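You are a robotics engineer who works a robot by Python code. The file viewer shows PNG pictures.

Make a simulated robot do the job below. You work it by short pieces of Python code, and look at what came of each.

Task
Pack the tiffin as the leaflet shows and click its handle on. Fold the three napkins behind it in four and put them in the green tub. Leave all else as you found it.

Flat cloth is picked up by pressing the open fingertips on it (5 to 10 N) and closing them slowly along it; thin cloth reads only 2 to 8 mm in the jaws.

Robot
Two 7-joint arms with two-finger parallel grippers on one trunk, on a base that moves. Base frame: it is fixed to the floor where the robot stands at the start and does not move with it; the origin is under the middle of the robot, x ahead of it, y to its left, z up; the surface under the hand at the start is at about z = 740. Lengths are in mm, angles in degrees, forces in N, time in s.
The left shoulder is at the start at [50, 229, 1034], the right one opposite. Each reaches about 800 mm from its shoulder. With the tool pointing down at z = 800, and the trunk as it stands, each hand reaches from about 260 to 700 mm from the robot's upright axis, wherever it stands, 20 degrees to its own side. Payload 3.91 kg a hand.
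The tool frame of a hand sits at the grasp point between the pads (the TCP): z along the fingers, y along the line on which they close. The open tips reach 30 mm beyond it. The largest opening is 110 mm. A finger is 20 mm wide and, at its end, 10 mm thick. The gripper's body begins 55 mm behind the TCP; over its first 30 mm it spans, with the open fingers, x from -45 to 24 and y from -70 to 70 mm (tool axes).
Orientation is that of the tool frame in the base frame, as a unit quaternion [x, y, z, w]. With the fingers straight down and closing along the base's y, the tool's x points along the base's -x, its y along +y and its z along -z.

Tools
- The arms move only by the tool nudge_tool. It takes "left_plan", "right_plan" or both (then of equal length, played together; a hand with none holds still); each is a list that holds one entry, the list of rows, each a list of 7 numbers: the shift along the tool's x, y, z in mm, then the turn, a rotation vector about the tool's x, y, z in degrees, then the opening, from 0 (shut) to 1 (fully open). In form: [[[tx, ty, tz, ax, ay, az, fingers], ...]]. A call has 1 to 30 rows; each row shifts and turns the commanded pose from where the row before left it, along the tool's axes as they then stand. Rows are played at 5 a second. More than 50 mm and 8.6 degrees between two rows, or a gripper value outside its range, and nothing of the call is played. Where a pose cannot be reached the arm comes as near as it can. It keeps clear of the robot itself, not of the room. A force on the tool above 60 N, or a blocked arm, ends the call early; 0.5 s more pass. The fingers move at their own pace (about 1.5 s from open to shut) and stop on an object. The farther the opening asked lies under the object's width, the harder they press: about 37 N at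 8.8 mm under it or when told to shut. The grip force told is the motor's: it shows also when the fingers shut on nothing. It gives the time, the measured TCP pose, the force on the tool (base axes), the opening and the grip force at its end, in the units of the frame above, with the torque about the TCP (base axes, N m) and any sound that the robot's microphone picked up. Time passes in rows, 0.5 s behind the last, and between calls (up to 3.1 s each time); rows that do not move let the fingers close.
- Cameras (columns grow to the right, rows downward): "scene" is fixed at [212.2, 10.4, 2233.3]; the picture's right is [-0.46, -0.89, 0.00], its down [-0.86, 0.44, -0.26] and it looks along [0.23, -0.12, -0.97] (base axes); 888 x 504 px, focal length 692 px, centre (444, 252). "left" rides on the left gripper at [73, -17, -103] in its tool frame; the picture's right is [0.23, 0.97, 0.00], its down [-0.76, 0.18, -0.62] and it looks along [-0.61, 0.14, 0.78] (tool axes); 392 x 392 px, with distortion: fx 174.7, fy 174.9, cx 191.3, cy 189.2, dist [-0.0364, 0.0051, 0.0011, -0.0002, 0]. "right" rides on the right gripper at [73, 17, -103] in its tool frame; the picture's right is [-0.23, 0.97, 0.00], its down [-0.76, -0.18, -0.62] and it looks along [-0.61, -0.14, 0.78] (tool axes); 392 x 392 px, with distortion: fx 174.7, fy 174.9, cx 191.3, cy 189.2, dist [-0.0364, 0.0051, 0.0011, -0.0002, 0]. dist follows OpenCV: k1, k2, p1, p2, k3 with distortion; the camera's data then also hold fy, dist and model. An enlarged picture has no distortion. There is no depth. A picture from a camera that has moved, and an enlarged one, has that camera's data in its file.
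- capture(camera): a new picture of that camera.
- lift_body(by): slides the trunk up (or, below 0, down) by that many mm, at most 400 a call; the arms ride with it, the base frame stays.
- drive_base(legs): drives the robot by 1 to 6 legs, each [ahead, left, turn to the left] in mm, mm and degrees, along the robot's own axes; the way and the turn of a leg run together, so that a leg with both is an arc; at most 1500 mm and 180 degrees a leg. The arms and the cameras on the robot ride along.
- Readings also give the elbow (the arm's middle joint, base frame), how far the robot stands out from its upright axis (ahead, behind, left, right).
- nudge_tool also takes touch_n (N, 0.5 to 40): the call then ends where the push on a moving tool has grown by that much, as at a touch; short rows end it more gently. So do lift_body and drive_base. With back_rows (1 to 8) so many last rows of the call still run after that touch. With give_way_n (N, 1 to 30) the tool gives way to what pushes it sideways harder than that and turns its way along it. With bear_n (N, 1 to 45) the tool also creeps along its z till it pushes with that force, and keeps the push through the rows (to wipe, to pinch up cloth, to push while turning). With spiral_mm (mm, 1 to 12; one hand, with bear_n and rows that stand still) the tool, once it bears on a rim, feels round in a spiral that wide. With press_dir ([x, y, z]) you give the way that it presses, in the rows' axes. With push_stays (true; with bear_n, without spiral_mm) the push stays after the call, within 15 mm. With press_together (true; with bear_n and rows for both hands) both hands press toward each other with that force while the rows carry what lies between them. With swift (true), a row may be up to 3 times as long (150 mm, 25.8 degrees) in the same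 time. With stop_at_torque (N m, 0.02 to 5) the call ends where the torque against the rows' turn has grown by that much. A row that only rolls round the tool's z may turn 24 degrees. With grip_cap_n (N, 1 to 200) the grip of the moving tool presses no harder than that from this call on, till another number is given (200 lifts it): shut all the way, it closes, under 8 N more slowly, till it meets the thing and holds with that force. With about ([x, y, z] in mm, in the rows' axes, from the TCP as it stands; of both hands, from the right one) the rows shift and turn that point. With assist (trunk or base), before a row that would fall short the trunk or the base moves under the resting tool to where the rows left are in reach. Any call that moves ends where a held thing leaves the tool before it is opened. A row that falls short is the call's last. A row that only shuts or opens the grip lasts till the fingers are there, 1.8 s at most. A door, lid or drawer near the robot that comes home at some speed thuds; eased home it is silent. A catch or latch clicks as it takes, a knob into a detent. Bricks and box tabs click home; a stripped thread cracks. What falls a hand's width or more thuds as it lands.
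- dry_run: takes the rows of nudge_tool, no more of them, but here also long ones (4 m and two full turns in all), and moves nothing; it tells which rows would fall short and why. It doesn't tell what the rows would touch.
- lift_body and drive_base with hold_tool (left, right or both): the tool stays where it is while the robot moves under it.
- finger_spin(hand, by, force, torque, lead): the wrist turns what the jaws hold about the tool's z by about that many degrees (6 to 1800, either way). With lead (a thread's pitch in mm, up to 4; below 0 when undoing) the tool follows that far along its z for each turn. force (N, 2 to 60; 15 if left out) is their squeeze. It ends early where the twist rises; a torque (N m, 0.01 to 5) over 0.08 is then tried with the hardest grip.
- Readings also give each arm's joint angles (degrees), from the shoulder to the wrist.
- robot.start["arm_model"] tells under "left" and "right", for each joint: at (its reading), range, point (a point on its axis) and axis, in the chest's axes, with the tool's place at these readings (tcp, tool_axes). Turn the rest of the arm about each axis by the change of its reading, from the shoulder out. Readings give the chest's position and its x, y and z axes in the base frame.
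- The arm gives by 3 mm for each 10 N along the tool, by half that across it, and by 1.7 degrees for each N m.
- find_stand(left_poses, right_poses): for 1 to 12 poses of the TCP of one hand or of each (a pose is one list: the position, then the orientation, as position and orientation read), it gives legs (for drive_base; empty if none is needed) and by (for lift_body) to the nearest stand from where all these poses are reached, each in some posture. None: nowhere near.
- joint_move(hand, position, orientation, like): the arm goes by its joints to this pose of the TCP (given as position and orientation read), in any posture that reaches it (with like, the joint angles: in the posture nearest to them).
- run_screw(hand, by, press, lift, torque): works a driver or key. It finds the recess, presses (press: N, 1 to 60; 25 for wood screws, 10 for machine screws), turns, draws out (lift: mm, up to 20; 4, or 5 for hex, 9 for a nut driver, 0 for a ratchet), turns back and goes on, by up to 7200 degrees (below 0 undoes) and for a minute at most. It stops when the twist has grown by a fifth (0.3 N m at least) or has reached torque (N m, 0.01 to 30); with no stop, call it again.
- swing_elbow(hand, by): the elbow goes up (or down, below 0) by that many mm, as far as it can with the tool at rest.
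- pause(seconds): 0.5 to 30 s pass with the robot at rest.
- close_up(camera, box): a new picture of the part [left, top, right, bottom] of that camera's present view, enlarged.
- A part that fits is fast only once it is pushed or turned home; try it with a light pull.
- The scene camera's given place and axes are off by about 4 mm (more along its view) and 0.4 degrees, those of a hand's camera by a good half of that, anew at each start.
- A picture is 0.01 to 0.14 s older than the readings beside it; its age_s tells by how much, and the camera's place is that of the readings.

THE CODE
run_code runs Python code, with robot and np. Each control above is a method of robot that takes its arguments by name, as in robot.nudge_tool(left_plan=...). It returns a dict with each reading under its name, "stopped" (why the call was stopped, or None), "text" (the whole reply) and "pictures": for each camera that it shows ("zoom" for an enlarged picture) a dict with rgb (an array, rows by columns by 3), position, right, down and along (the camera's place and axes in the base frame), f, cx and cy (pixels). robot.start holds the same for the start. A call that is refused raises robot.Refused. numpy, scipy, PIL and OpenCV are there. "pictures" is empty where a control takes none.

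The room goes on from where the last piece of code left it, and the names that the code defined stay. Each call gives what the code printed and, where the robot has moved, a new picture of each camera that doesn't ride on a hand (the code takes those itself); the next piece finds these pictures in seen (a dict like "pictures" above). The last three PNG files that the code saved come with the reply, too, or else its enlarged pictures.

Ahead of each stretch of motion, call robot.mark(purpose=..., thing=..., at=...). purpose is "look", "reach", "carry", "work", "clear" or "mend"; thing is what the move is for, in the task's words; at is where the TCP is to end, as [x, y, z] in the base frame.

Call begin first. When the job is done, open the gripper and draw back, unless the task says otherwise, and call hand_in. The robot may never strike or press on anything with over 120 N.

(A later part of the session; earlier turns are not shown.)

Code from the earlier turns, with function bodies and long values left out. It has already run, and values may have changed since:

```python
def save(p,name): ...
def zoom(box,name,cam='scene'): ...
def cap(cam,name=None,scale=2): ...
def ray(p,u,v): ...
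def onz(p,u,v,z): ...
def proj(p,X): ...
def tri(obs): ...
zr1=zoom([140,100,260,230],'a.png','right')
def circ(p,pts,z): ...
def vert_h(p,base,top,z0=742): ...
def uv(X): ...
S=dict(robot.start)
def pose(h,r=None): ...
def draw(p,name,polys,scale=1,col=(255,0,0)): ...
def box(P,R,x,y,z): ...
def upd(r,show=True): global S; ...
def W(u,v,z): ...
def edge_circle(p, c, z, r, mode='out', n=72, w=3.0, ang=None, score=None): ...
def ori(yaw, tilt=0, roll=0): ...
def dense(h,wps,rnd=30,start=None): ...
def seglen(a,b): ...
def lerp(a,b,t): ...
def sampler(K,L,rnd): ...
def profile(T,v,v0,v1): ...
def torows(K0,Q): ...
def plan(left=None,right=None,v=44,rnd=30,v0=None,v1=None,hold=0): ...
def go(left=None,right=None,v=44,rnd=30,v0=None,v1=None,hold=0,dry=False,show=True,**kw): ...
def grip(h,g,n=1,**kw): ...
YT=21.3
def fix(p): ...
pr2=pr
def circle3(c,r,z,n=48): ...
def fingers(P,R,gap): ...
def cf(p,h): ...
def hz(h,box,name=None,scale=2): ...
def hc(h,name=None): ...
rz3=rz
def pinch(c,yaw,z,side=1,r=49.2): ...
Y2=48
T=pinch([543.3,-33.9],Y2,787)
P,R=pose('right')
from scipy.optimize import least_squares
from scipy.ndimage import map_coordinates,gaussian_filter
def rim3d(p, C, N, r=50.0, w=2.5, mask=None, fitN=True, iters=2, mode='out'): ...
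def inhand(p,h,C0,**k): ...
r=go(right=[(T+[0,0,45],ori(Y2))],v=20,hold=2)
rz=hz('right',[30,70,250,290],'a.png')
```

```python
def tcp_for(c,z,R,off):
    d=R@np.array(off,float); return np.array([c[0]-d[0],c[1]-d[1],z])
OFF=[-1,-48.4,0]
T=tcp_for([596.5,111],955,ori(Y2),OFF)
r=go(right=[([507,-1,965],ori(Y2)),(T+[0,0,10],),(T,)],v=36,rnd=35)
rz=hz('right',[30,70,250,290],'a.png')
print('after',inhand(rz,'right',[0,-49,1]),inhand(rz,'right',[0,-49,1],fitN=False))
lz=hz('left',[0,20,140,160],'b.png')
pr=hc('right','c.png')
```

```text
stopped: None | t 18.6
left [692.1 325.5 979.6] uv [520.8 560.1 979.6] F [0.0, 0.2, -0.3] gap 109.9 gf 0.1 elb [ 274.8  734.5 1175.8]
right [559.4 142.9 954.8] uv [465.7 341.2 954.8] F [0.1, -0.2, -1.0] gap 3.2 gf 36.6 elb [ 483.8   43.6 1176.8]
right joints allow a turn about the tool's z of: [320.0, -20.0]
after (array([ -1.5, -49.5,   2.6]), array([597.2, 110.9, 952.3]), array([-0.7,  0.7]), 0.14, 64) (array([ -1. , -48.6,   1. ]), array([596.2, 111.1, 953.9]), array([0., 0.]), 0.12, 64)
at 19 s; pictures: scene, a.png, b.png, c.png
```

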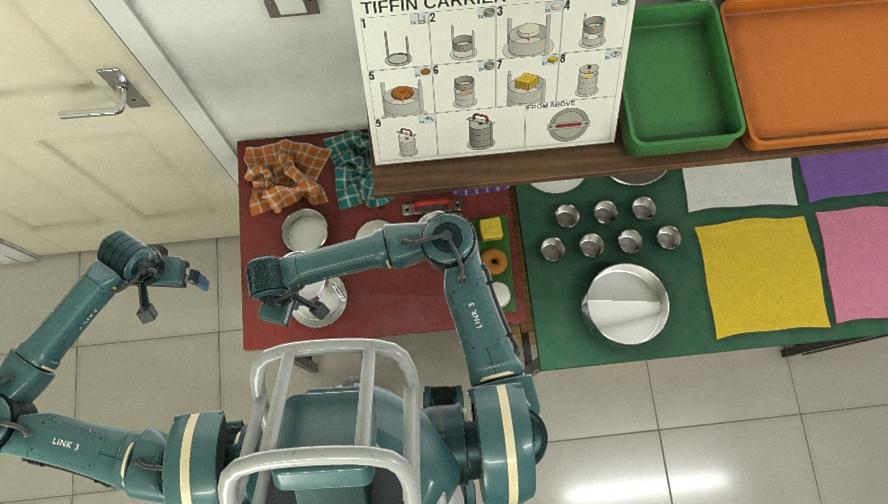

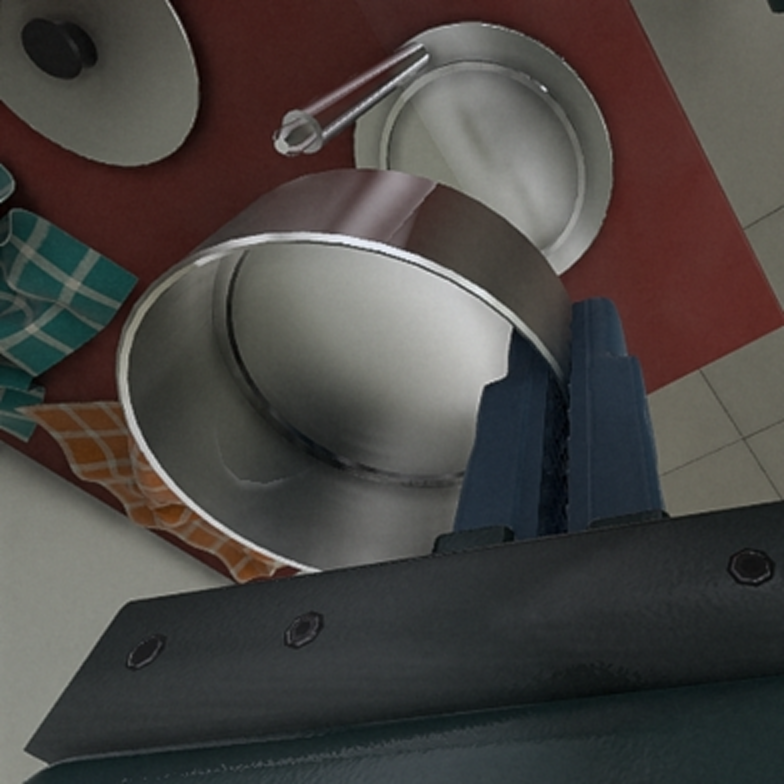

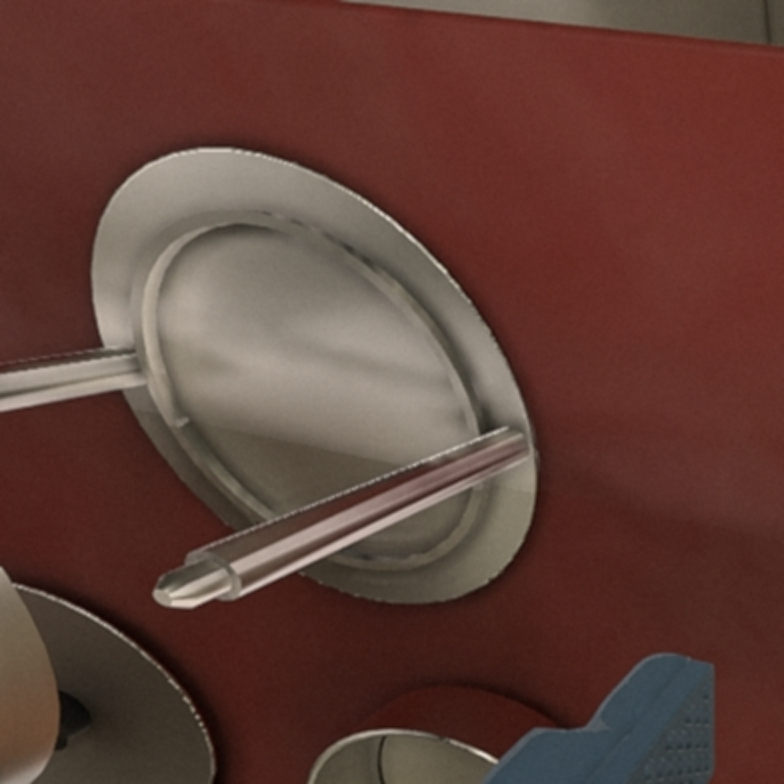

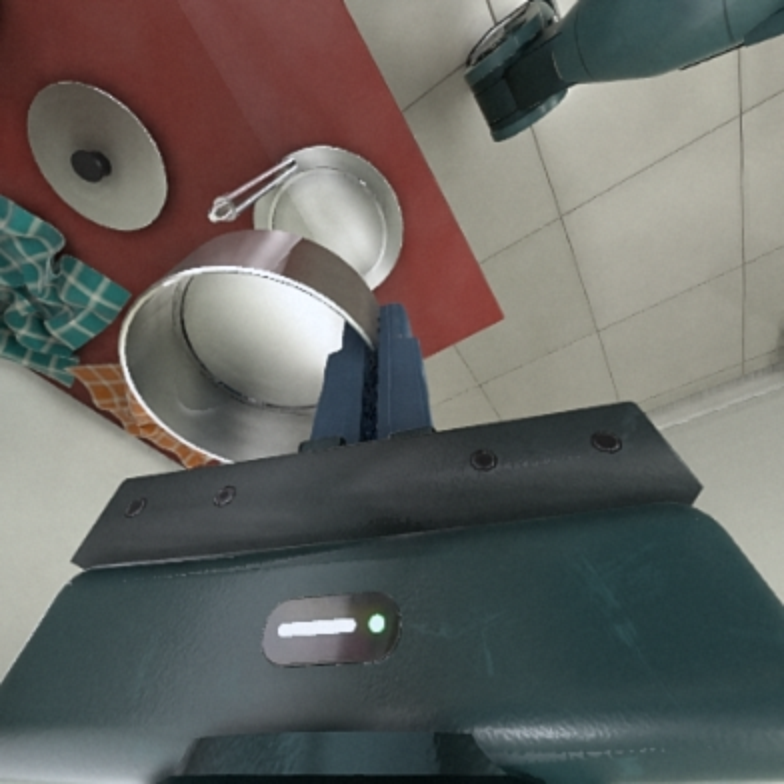

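```python
for z in (897,899,901): print('tip',z,onz(rz,141,73,z))
print('tip tri',tri([(rz,141,73),(rz3,274.5,208.5)]))
for z in (743,745,747): print('plate',z,edge_circle(rz,[596.5,111],z,63.8,w=5,ang=np.r_[100:330:3]))
rzz=hz('right',[95,65,215,150],'a.png')
for z in (743,745,747): print('plate',z,edge_circle(rzz,[596.5,111],z,63.8,w=5,ang=np.r_[100:330:3]))
d=np.array([np.cos(np.radians(61.3)),np.sin(np.radians(61.3))])
c=np.array([596.5,111]);pp=c-57.5*d
draw(rzz,'a.png',[circle3(c,63.8,745),circle3(c,47.3,750),circle3(pp,5,887),[np.r_[pp,899]],circle3(pp,5,745)],2)
```

```text
tip 897 [569.1  61.9 897. ]
tip 899 [568.1  62.3 899. ]
tip 901 [567.2  62.8 901. ]
tip tri (array([569.5,  61.8, 897.6]), [0.7, 0.7])
plate 743 (array([594.7, 111.6]), 63.91, 0.19, 47)
plate 745 (array([594.4, 111.5]), 63.8, 0.2, 51)
plate 747 (array([593.4, 111.5]), 63.02, 0.19, 51)
plate 743 (array([595.1, 112. ]), 63.98, 0.13, 55)
plate 745 (array([594.4, 111.9]), 63.59, 0.14, 54)
plate 747 (array([593.9, 111.9]), 63.25, 0.15, 53)
at 19 s; pictures: a.png
```

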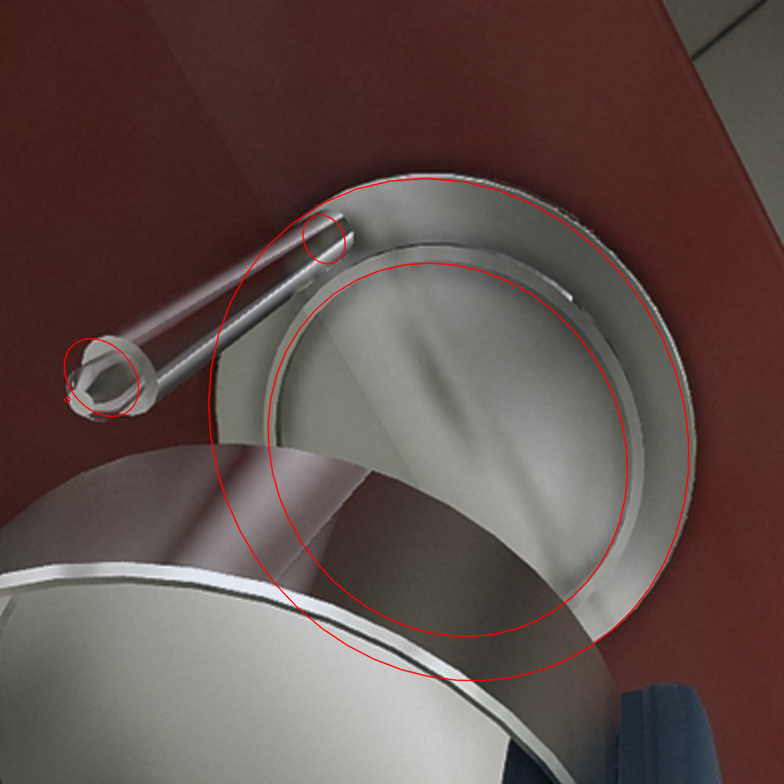

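```python
FC=np.array([595.2,112.4])
T=tcp_for(FC,948,ori(Y2),OFF)
r=go(right=[(T,ori(Y2)),(T+[0,0,-33],)],v=8,rnd=3,touch_n=3,show=False)
if not r['stopped']:
    r=go(right=[(np.r_[T[:2],812],ori(Y2))],v=22)
else: upd(r)
rz=hz('right',[30,70,250,290],'a.png')
print('after',inhand(rz,'right',[0,-49,1],fitN=False))
lz=hz('left',[0,20,140,160],'b.png')
pr=hc('right','c.png')
```

```text
stopped: None | t 22.5
left [692.1 325.6 979.5] uv [520.7 560.2 979.5] F [0.1, 0.4, -0.3] gap 109.9 gf 0.0 elb [ 274.8  734.5 1175.8]
right [558.6 143.8 811.7] uv [464.7 341.8 811.7] F [0.0, 0.2, -0.9] gap 3.2 gf 36.6 elb [ 468.2   57.9 1100.9]
right joints allow a turn about the tool's z of: [350.0, -10.0]
after (array([ -1.3, -48.8,   1.1]), array([595.7, 112.1, 810.6]), array([0., 0.]), 0.12, 64)
at 23 s; pictures: scene, a.png, b.png, c.png
```

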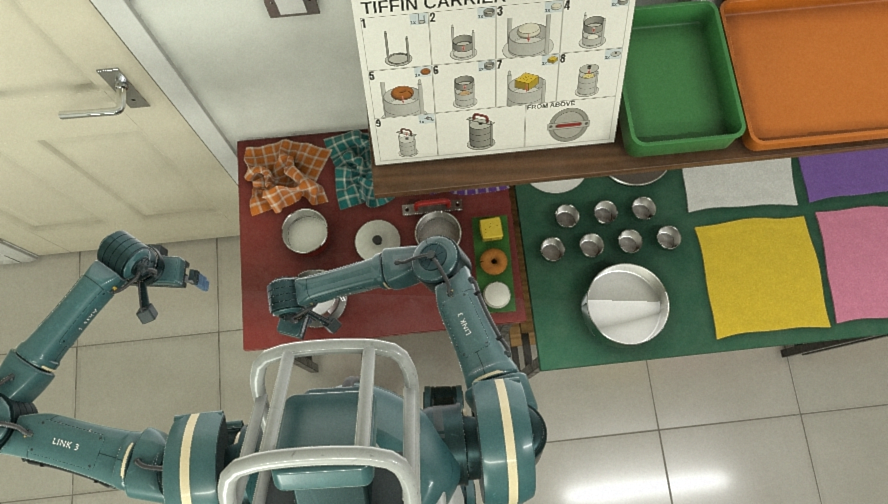

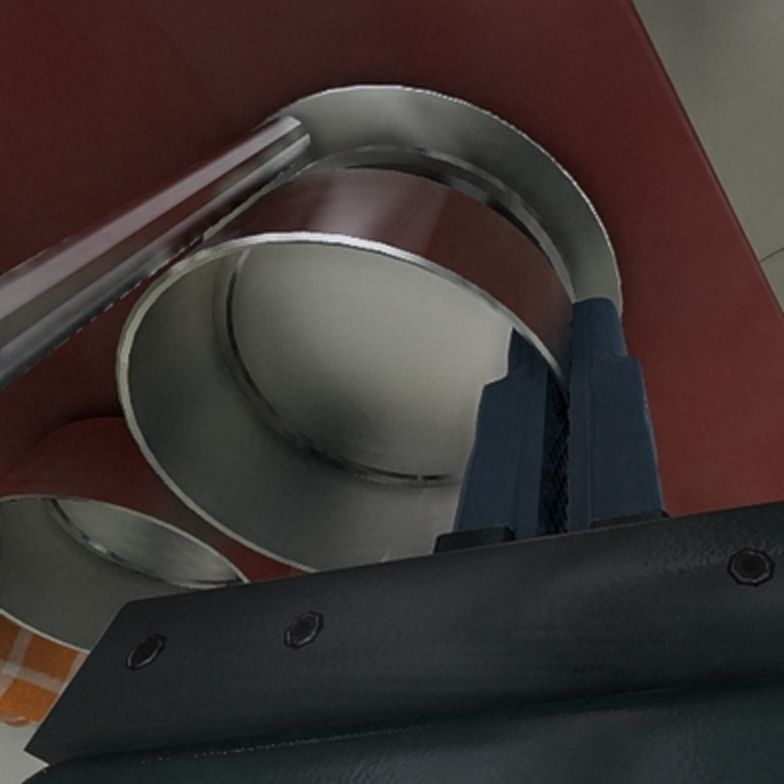

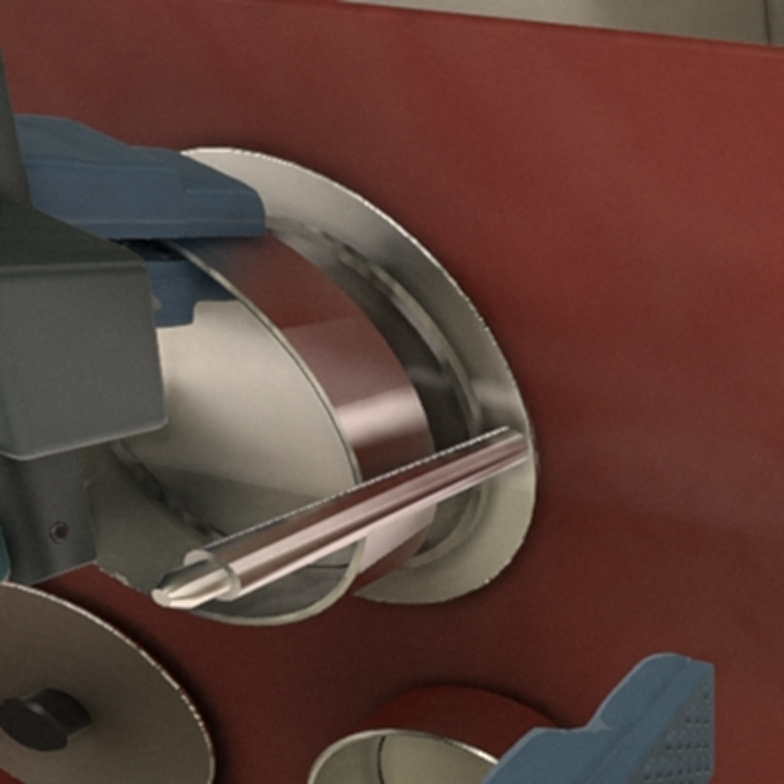

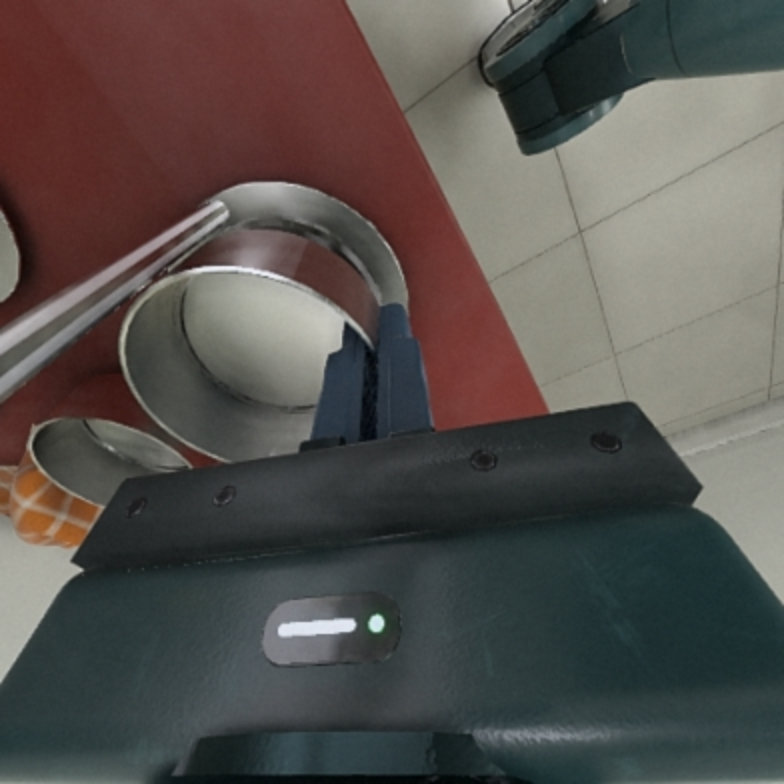

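```python
rzz=hz('right',[100,75,220,175],'a.png')
for z in (743,744,745,746): print('plate',z,edge_circle(rzz,FC,z,63.8,w=4,ang=np.r_[140:240:2]))
print(rim3d(rzz,np.r_[FC,744],[0,0,1],r=63.8,w=4,fitN=False,mask=lambda X:140<np.degrees(np.arctan2(X[1]-FC[1],X[0]-FC[0]))%360<240))
draw(rzz,'a.png',[circle3(FC,63.8,744),circle3(FC,47.3,749),circle3(FC,50,749),circle3(FC-57.5*d,5,744)],2)
```

```text
plate 743 (array([598.8, 112.3]), 64.63, 0.09, 50)
plate 744 (array([598.1, 112.2]), 64.18, 0.08, 50)
plate 745 (array([597.5, 112.1]), 63.77, 0.09, 50)
plate 746 (array([596.7, 112.1]), 63.23, 0.1, 50)
(array([597.4, 112.1, 745.4]), array([0., 0.]), 0.08, 32)
at 23 s; pictures: a.png
```

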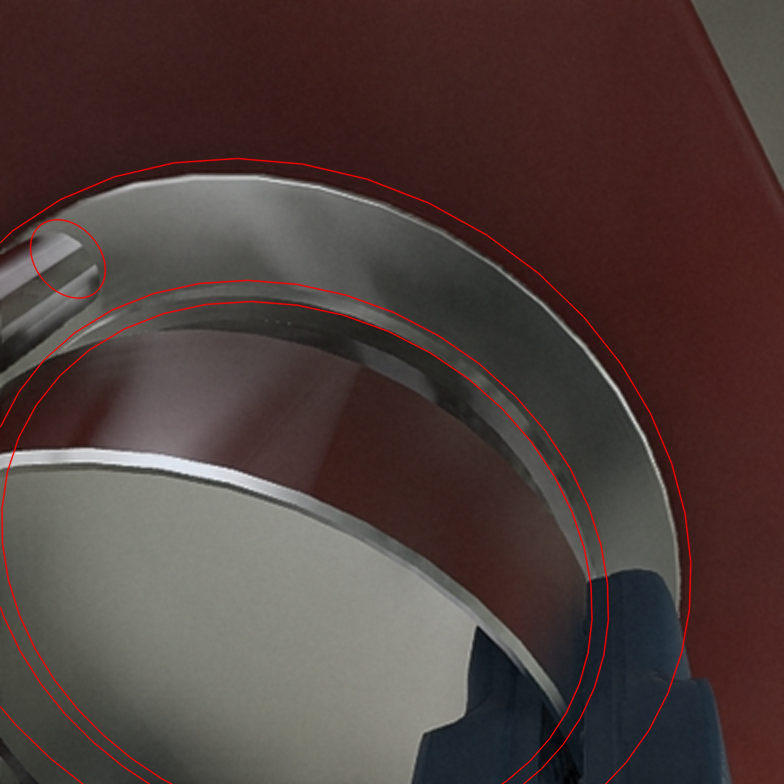

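```python
P,R=pose('right')
T=P+[1.5,0,0]
r=go(right=[(np.r_[T[:2],804],ori(Y2)),(np.r_[T[:2],785],)],v=3,v0=4,v1=2,rnd=2,touch_n=3)
print(r['right_wrist_torque'])
rz=hz('right',[30,70,250,290],'a.png')
print('after',inhand(rz,'right',[0,-49,1]),inhand(rz,'right',[0,-49,1],fitN=False))
lz=hz('left',[0,20,140,160],'b.png')
```

```text
stopped: stopped in row 9 (right hand): the force on the tool changed by as much as was asked; the commanded pose now lies on the row's line, as far along as the tool got | t 24.9
left [692.1 325.5 979.5] uv [520.8 560.1 979.5] F [0.1, 0.1, -0.1] gap 109.9 gf 0.1 elb [ 274.8  734.5 1175.8]
right [560.1 144.7 792.4] uv [465.7 343.1 792.4] F [-0.4, 0.0, -0.8] gap 3.2 gf 37.2 elb [ 464.2   62.7 1089.9]
right joints allow a turn about the tool's z of: [350.0, -10.0] stopped in row 9 (right hand): the force on the tool changed by as much as was asked; the commanded pose now lies on the row's line, as far along as the tool got
[0.02, -0.02, 0.0]
after (array([ -0.9, -48.1,   0.8]), array([596.5, 113.2, 791.6]), array([ 0.3, -0.2]), 0.11, 65) (array([ -1.1, -48.5,   1.4]), array([596.9, 113.1, 791. ]), array([0., 0.]), 0.12, 64)
at 25 s; pictures: scene, a.png, b.png
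```

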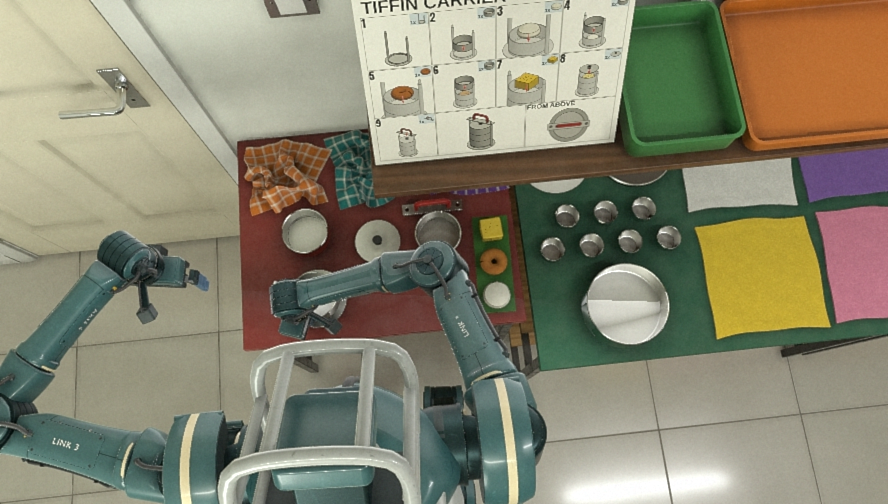

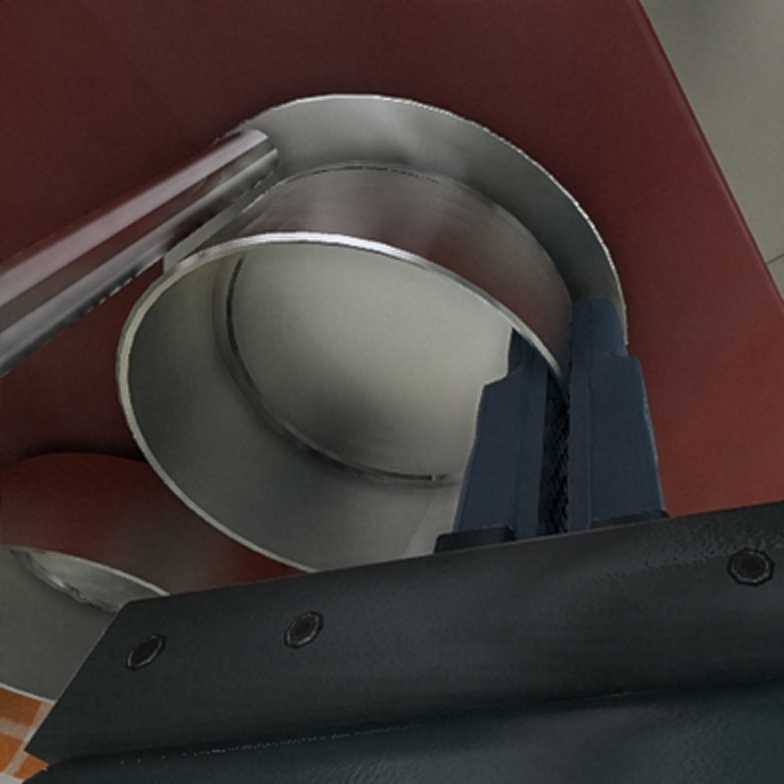

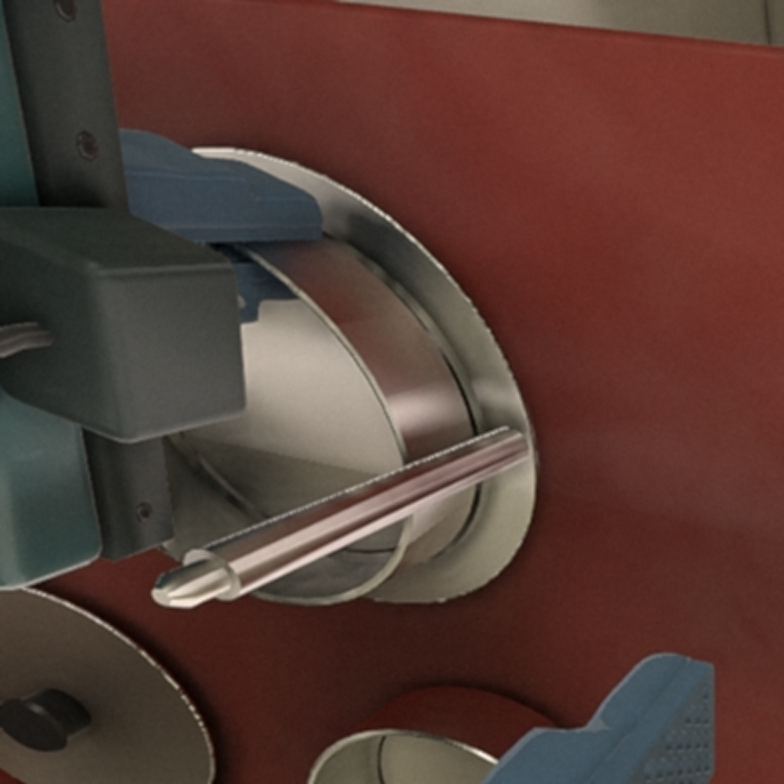

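```python
zi=fix(zoom([465,210,530,315],'a.png'))
draw(zr1,'b.png',[],2)
draw(cf(pr2,'right'),'c.png',[],3)
```

```text
at 25 s; pictures: a.png, b.png, c.png
```

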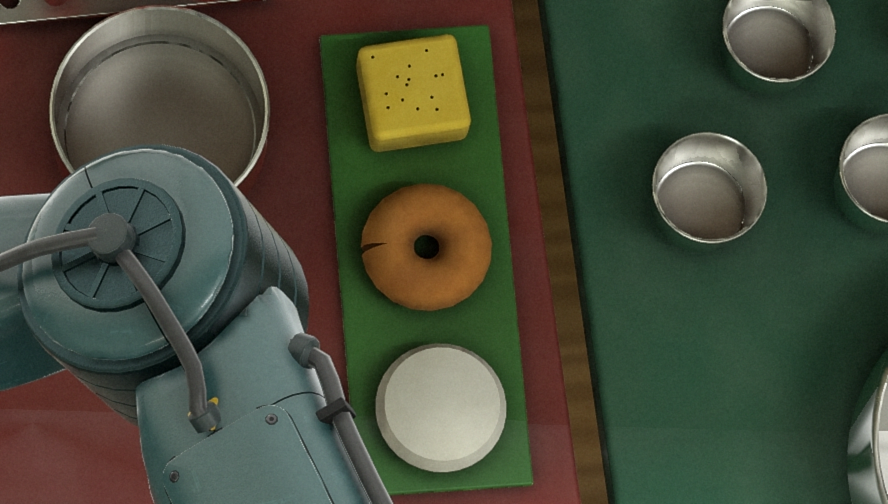

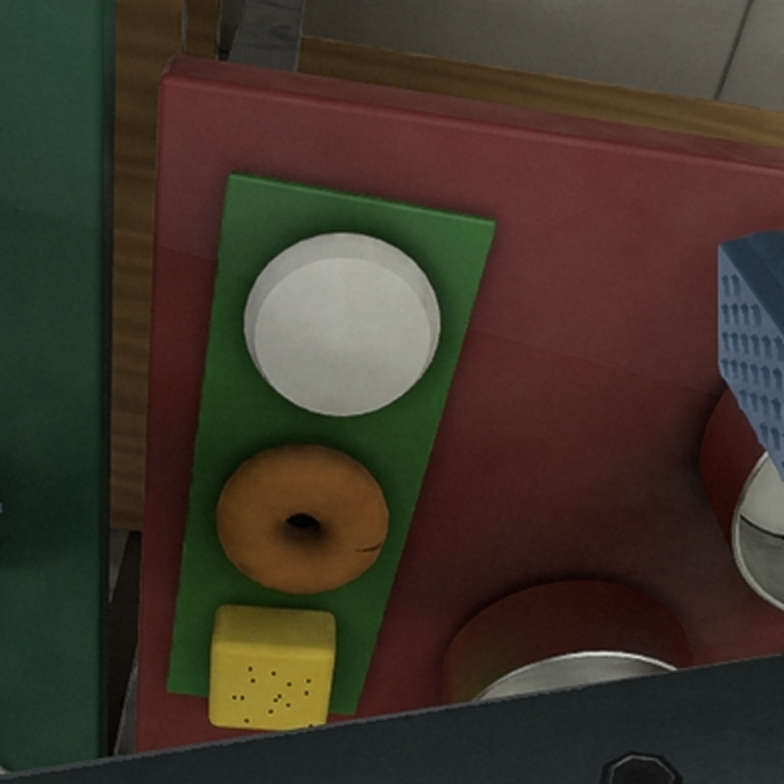

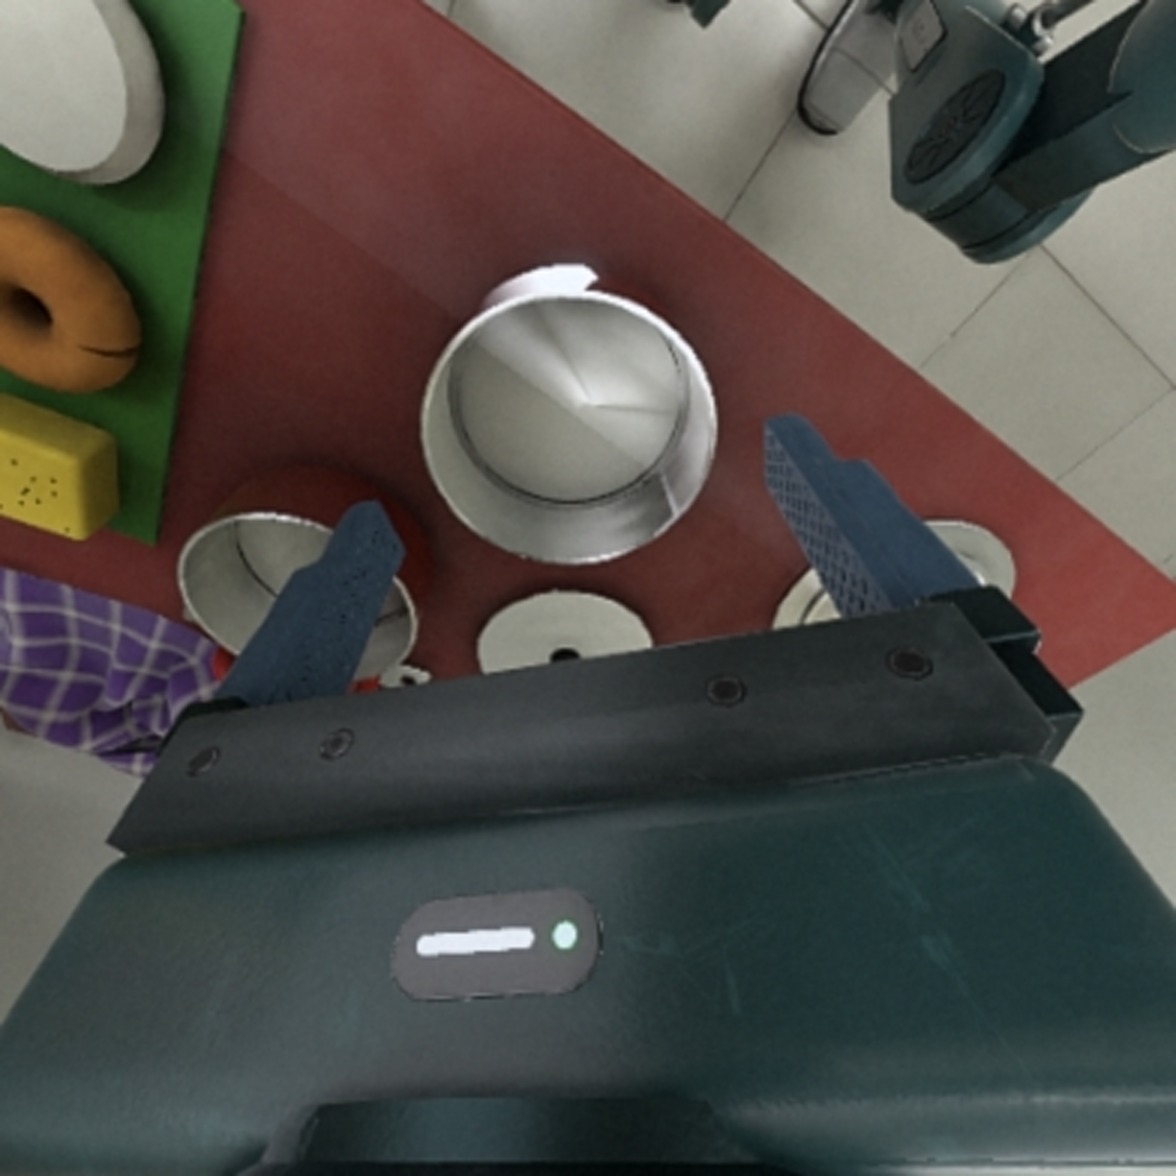

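```python
q1=cf(zr1,'right'); q2=cf(pr2,'right')
print('idli out',circ(zi,[(376,408),(441,344),(507,407),(442,472)],755))
for z in (760,765,770):
    print(z,'top s',circ(zi,[(384,407),(441,348),(500,406),(442,463)],z),'top r',circ(q1,[(127.5,168),(170,128.5),(215,166),(172,207.5)],z))
print('vada',circ(zi,[(361,247),(427,183),(492,246),(426,310)],753))
for a,b,c_ in [((372,57),(312/2,726/2),(67/3,530/3)),((426,51),(246/2,720/2),None),((386,107),(308/2,681/2),(55/3,480/3)),((437,109),(250/2,668/2),(14/3,462/3))]:
    print('dot',tri([(zi,*a),(q1,*b)]), tri([(zi,*a),(q2,*c_)]) if c_ else '')
for q in [(357,48),(457,34),(467,122),(367,137)]: print('dh',onz(zi,*q,768))
print('leaf',tri([(zi,319,35),(q2,155/3,545/3)]),tri([(zi,533,485),(q1,115,87)]))
```

```text
idli out (array([ 418.5, -239.4]), np.float64(29.6), array([ 0.1, -0.1,  0.1, -0.1]))
760 top s (array([ 418.6, -239.3]), np.float64(26.3), array([-0.1,  0.1, -0.1,  0.1])) top r (array([ 422.6, -238.4]), np.float64(26.5), array([ 0., -0.,  0., -0.]))
765 top s (array([ 417.9, -238.5]), np.float64(26.3), array([-0.1,  0.1, -0.1,  0.1])) top r (array([ 420. , -237.8]), np.float64(26.0), array([ 0., -0.,  0., -0.]))
770 top s (array([ 417.2, -237.6]), np.float64(26.2), array([-0.1,  0.1, -0.1,  0.1])) top r (array([ 417.5, -237.2]), np.float64(25.5), array([ 0., -0.,  0., -0.]))
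vada (array([ 488.5, -269.6]), np.float64(30.1), array([-0.,  0., -0.,  0.]))
dot (array([ 575.3, -286. ,  773. ]), [0.3, 0.3]) (array([ 575.7, -285.5,  774.6]), [1.0, 1.0])
dot (array([ 566.5, -309.9,  772.6]), [0.1, 0.1]) 
dot (array([ 551.3, -281.1,  772.3]), [0.2, 0.2]) (array([ 551.7, -280.3,  773.6]), [0.8, 0.8])
dot (array([ 539.8, -300.9,  772.3]), [0.4, 0.4]) (array([ 545. , -300.1,  768.3]), [4.8, 4.8])
dh [ 583.6 -283.2  768. ]
dh [ 568.3 -327.6  768. ]
dh [ 528.9 -311.4  768. ]
dh [ 543.6 -267.2  768. ]
leaf (array([ 602.9, -274.3,  747.4]), [0.2, 0.2]) (array([ 368.4, -258.6,  754.6]), [0.6, 0.6])
at 25 s; pictures: none, as the robot has not moved
```

```python
fz=hz('right',[150,140,230,230],'a.png')
P,R=pose('right')
def ontool(p,u,v,P,R,ax=0,val=10):
    o,dd=ray(p,u,v); o=R.T@(o-P); dd=R.T@dd; return o+dd*(val-o[ax])/dd[ax]
for q in [(572,300),(612,298),(620,325),(626,355),(639,357),(650,430),(664,510),(568,530),(592,530),(590,400)]:
    print(q,ontool(rz,q[0]/2,q[1]/2,P,R,0,10),ontool(rz,q[0]/2,q[1]/2,P,R,0,6))
```

```text
(572, 300) [10.   2.8 30.4] [ 6.   1.8 38.7]
(612, 298) [10.  12.5 27. ] [ 6.  12.1 35.1]
(620, 325) [10.  13.6 13.7] [ 6.  13.3 20.9]
(626, 355) [10.  14.1  1.2] [ 6.  13.8  7.6]
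(639, 357) [10.  16.6 -0.5] [ 6.  16.5  5.9]
(650, 430) [ 10.   16.6 -23.4] [  6.   16.5 -18.5]
(664, 510) [ 10.   16.9 -41.7] [  6.   16.8 -38. ]
(568, 530) [ 10.    2.8 -42.7] [  6.    1.8 -39. ]
(592, 530) [ 10.    6.3 -43.4] [  6.    5.5 -39.8]
(590, 400) [ 10.    6.6 -11.7] [ 6.   5.8 -6.1]
at 25 s; pictures: a.png
```

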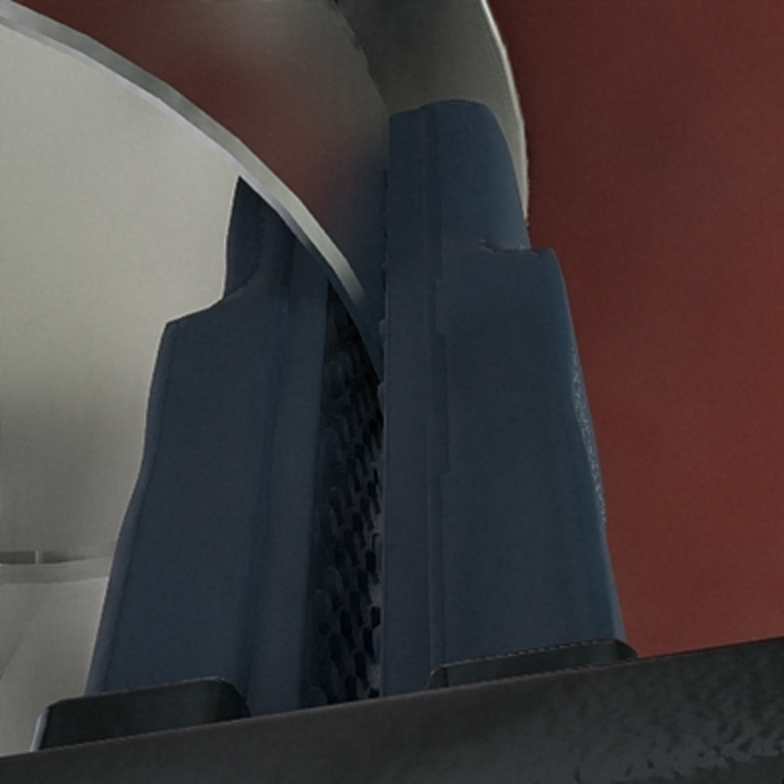

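```python
P,R=pose('right')
robot.mark(purpose='clear',thing='first tin',at=[P[0],P[1],945])
r=grip('right',0.17)
robot.mark(purpose='reach',thing='idli',at=[419,-238.5,780])
r=go(right=[(np.r_[P[:2],950],ori(Y2),0.17),([520,40,950],ori(40),0.3),([425,-225,870],ori(YT),0.68),([419,-238.5,825],)],rnd=30,v0=14)
rz=hz('right',[110,80,270,240],'a.png')
lz=hz('left',[0,20,140,160],'b.png')
print('tin1 rim',rim3d(lz,[594,112,790],[0,0,1],w=4))
for z in (754,756,758): print(z,edge_circle(rz,[419,-238.5],z,29.6,w=5))
```

```text
stopped: None | t 25.4
left [692.1 325.5 979.6] uv [520.8 560.1 979.6] F [0.0, 0.2, -0.2] gap 109.9 gf 0.1 elb [ 274.8  734.5 1175.8]
right [560.1 144.7 792.4] uv [465.7 343.1 792.4] F [-0.3, 0.2, 0.2] gap 18.4 gf 0.0 elb [ 464.2   62.7 1089.9]
right joints allow a turn about the tool's z of: [350.0, -10.0]
stopped: None | t 29.8
left [692.1 325.5 979.6] uv [520.8 560.1 979.6] F [0.2, 0.6, -0.1] gap 109.9 gf 0.0 elb [ 274.8  734.5 1175.8]
right [ 419.8 -238.8  825.6] uv [478.6 -65.  825.6] F [0.0, 0.5, 0.1] gap 75.0 gf 0.0 elb [ 327.3 -288.9 1149.1]
right joints allow a turn about the tool's z of: [340.0, -10.0]
tin1 rim (array([597.4, 108.2, 790.8]), array([0.3, 0.8]), 0.16, 113)
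754 (array([ 423.8, -238.7]), 29.6, 1.24, 51)
756 (array([ 425.2, -238.6]), 29.98, 0.14, 47)
758 (array([ 424.4, -238.8]), 29.69, 0.16, 58)
at 30 s; pictures: scene, a.png, b.png
```

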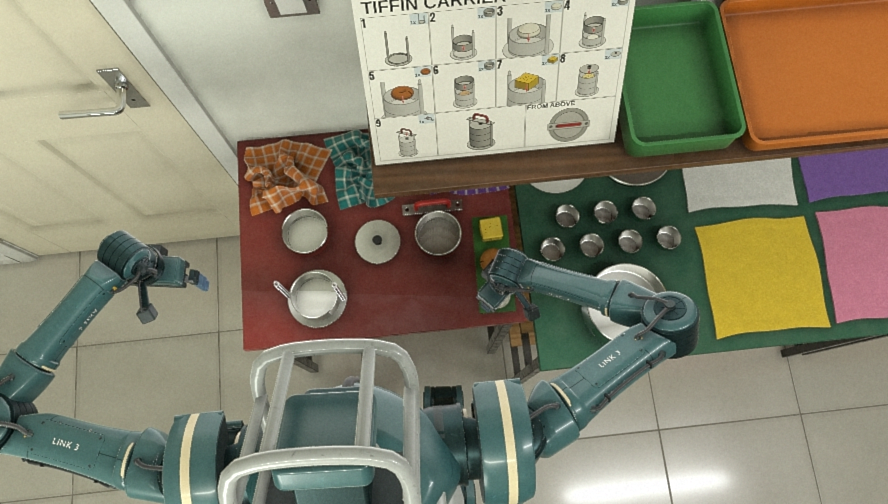

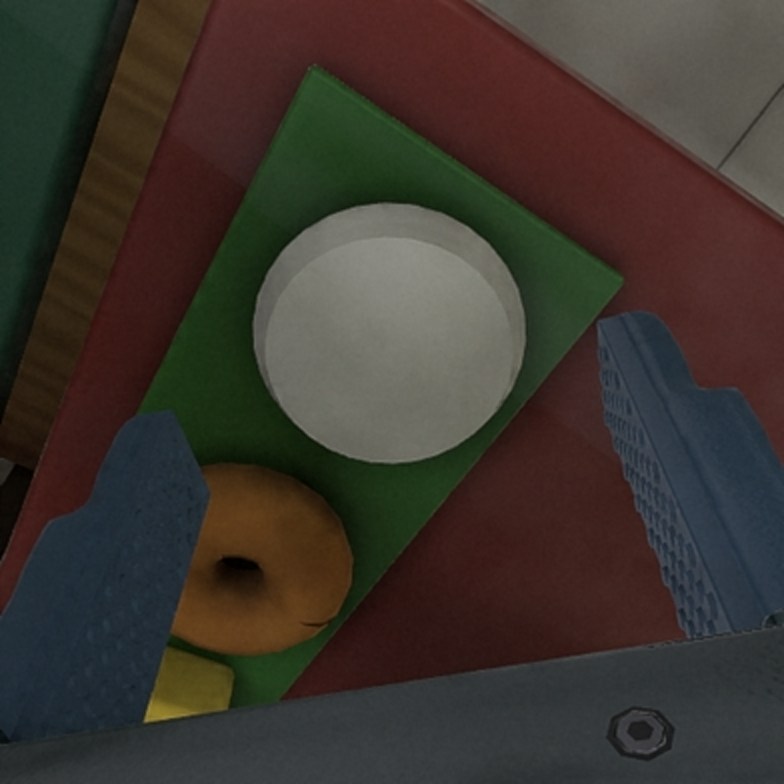

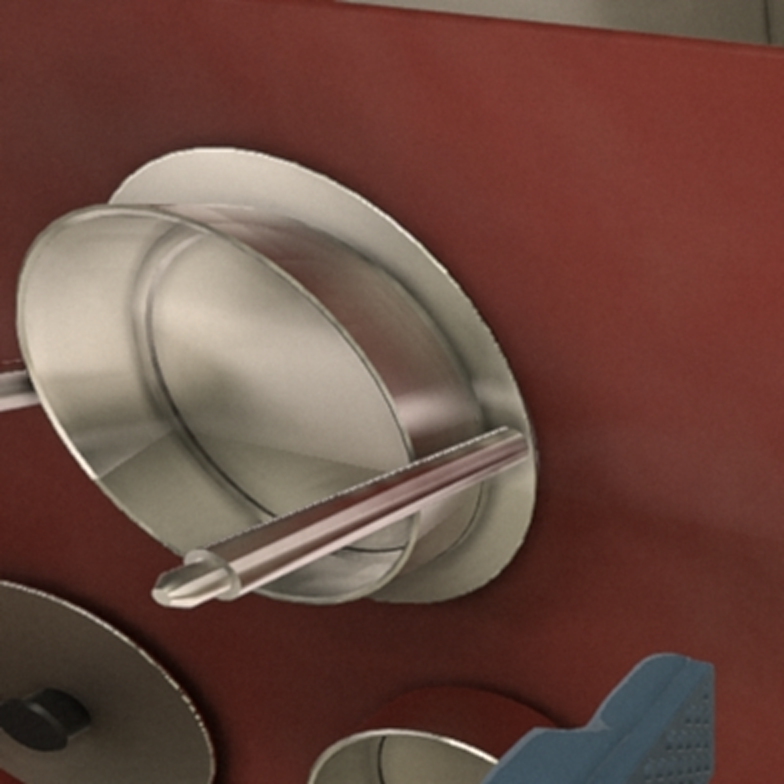

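```python
for z in (766,769,772): print(z,circ(rz,[(132,174),(196,118.5),(256.5,170),(195,231.5)],z))
print('leaf',tri([(rz,311.5,140),(q1,247,111)]),tri([(rz,156,34),(q1,115,87)]))
print(rim3d(rz,[424.5,-238.7,758],[0,0,1],r=29.6,w=2,fitN=False,mask=lambda X:X[0]<432))
```

```text
766 (array([ 424.6, -238.6]), np.float64(26.1), array([ 0.1, -0.2,  0.1, -0.1]))
769 (array([ 423.1, -238.8]), np.float64(25.6), array([ 0.1, -0.2,  0.1, -0.1]))
772 (array([ 421.6, -239. ]), np.float64(25.1), array([ 0.1, -0.2,  0.1, -0.1]))
leaf (array([ 408.1, -186.9,  738.1]), [2.4, 2.4]) (array([ 379.6, -263. ,  721.7]), [1.3, 1.3])
(array([ 424.4, -238.8,  757.7]), array([0., 0.]), 0.04, 69)
at 30 s; pictures: none, as the robot has not moved
```

```python
r=go(right=[([424.2,-238.7,805],ori(YT)),([424.2,-238.7,780],)],v=16,v1=5,rnd=8,show=False)
r=grip('right',0.0,grip_cap_n=8)
robot.mark(purpose='carry',thing='idli',at=[597,112,785])
r=go(right=[([424.2,-238.7,815],ori(YT))],v=16,hold=1)
rz=hz('right',[110,80,270,240],'a.png')
P,R=pose('right')
print(rim3d(rz,P+[0,0,-22],[0,0,1],r=29.6,w=3,fitN=False,mask=lambda X:(R.T@(X-P))[0]>14),P)
```

```text
stopped: None | t 33.1
left [692.  325.6 979.6] uv [520.6 560.2 979.6] F [-0.1, 0.2, -0.2] gap 109.9 gf 0.0 elb [ 274.8  734.3 1176.9]
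right [ 423.3 -238.9  780.1] uv [481.9 -63.8 780.1] F [-0.8, 0.3, 2.4] gap 56.8 gf 6.1 elb [ 344.9 -276.4 1132.9]
right joints allow a turn about the tool's z of: [340.0, -10.0]
stopped: None | t 34.4
left [692.1 325.5 979.6] uv [520.8 560.1 979.6] F [0.0, 0.2, -0.3] gap 109.9 gf 0.0 elb [ 274.8  734.3 1176.9]
right [ 424.3 -238.4  814.6] uv [482.6 -63.  814.6] F [0.0, 0.5, -0.5] gap 56.8 gf 6.2 elb [ 336.1 -283.9 1146.9]
right joints allow a turn about the tool's z of: [340.0, -10.0]
(array([ 426.6, -238.5,  787.1]), array([0., 0.]), 0.03, 38) [ 424.3 -238.4  814.6]
at 34 s; pictures: scene, a.png
```

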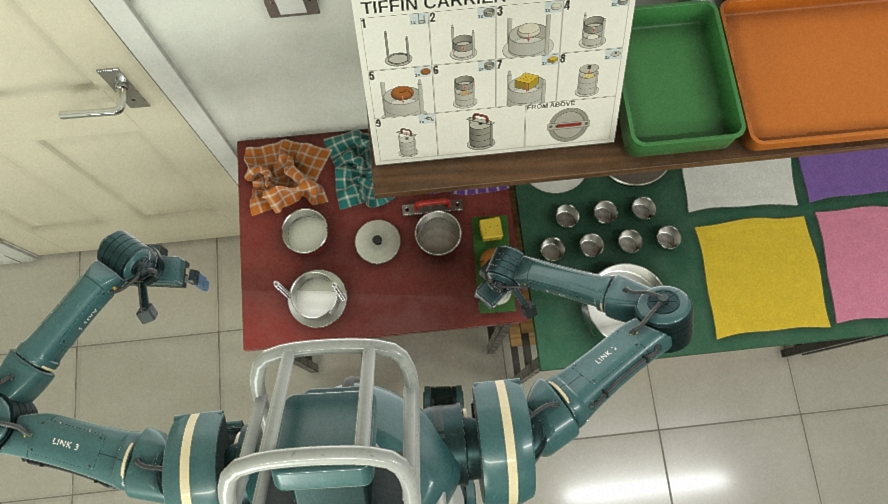

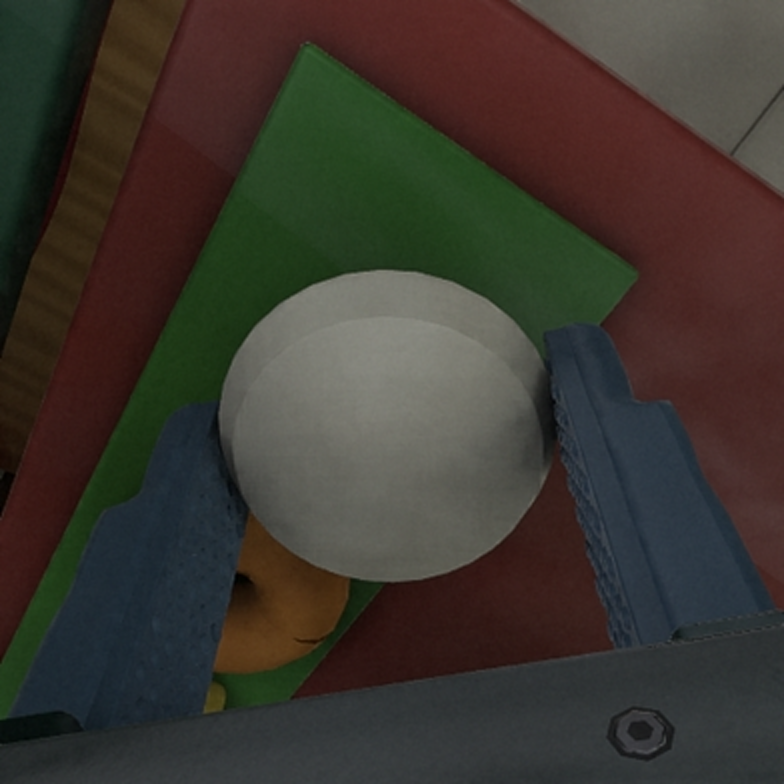

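```python
for z in (794,797,800,803): print(z,circ(rz,[(233/2,440/2),(385/2,317/2),(543/2,425/2),(385/2,581/2)],z))
for z in (786,789,792): print(z,circ(rz,[(219/2,420/2),(385/2,269/2),(552/2,410/2),(270/2,310/2),(500/2,310/2)],z))
rzb=hz('right',[110,80,270,240],'a.png')
print(rim3d(rzb,P+[0,0,-22],[0,0,1],r=29.6,w=3,fitN=False,mask=lambda X:(R.T@(X-P))[0]>14))
print(rim3d(rzb,P+[0,0,-25],[0,0,1],r=29.6,w=3,fitN=True,mask=lambda X:(R.T@(X-P))[0]>3))
print(S['clock'])
```

```text
794 (array([ 428.8, -237.7]), np.float64(27.1), array([ 0., -0.,  0., -0.]))
797 (array([ 426.9, -237.9]), np.float64(26.4), array([ 0., -0.,  0., -0.]))
800 (array([ 424.9, -238.2]), np.float64(25.7), array([ 0., -0.,  0., -0.]))
803 (array([ 422.9, -238.4]), np.float64(25.1), array([ 0., -0.,  0., -0.]))
786 (array([ 427.3, -238.6]), np.float64(29.8), array([ 0. ,  0.1, -0. , -0.1, -0. ]))
789 (array([ 425.5, -238.8]), np.float64(29.1), array([ 0. ,  0.1, -0. , -0.1, -0. ]))
792 (array([ 423.7, -239. ]), np.float64(28.5), array([ 0. ,  0.1, -0. , -0.1, -0. ]))
(array([ 426.6, -238.4,  787.1]), array([0., 0.]), 0.03, 38)
(array([ 426.2, -238.4,  789.6]), array([-3.3, -0.7]), 0.02, 53)
34.4
at 34 s; pictures: a.png
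```

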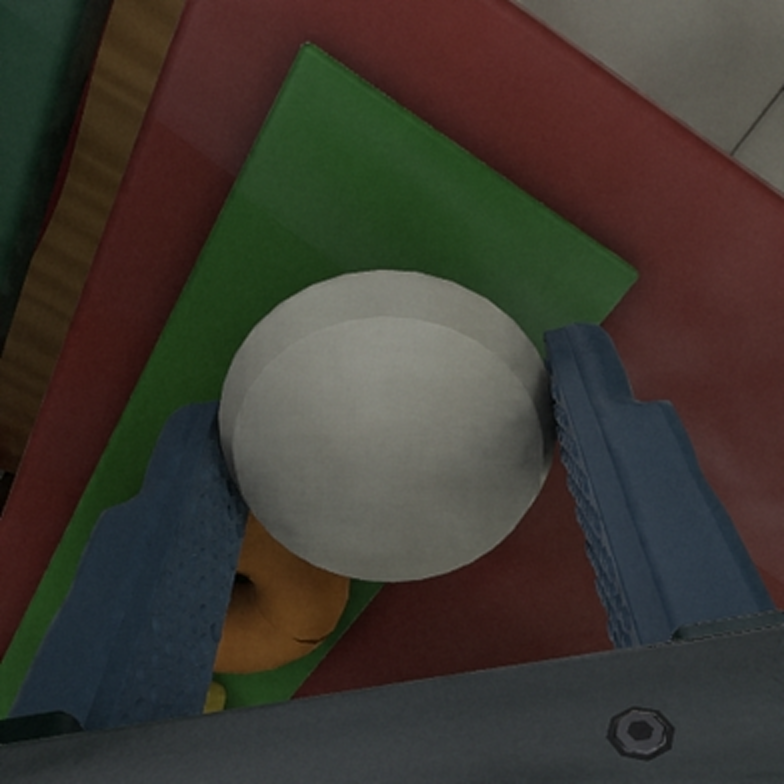

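```python
robot.mark(purpose='mend',thing='idli',at=[425,-238.5,777])
r=go(right=[([424.2,-238.5,792],ori(YT)),([424.2,-238.5,778],)],v=5,v1=2,rnd=2,touch_n=1.5)
P,R=pose('right')
r=grip('right',0.60)
rz=hz('right',[110,80,270,240],'a.png')
print(rim3d(rz,P+[2,0,-26],[0,0,1],r=29.6,w=3,fitN=False,mask=lambda X:(R.T@(X-P))[0]>0),P)
```

```text
stopped: stopped in row 9 (right hand): the force on the tool changed by as much as was asked; the commanded pose now lies on the row's line, as far along as the tool got | t 36.9
left [692.  325.6 979.5] uv [520.6 560.2 979.5] F [0.2, 0.0, -0.4] gap 109.9 gf 0.2 elb [ 274.8  734.3 1176.9]
right [ 423.9 -238.7  780.3] uv [482.3 -63.4 780.3] F [-0.3, 0.1, 0.7] gap 56.8 gf 6.4 elb [ 344.  -276.6 1132.1]
right joints allow a turn about the tool's z of: [340.0, -10.0] stopped in row 9 (right hand): the force on the tool changed by as much as was asked; the commanded pose now lies on the row's line, as far along as the tool got
stopped: None | t 37.2
left [692.1 325.5 979.6] uv [520.8 560.1 979.6] F [0.2, 0.5, -0.2] gap 109.9 gf 0.0 elb [ 274.8  734.3 1176.9]
right [ 423.9 -238.8  780.3] uv [482.4 -63.5 780.3] F [0.1, 0.1, 0.3] gap 65.8 gf 0.1 elb [ 344.  -276.6 1132.1]
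right joints allow a turn about the tool's z of: [340.0, -10.0]
(array([ 425.6, -239. ,  756. ]), array([0., 0.]), 0.06, 59) [ 423.9 -238.7  780.3]
at 37 s; pictures: scene, a.png
```

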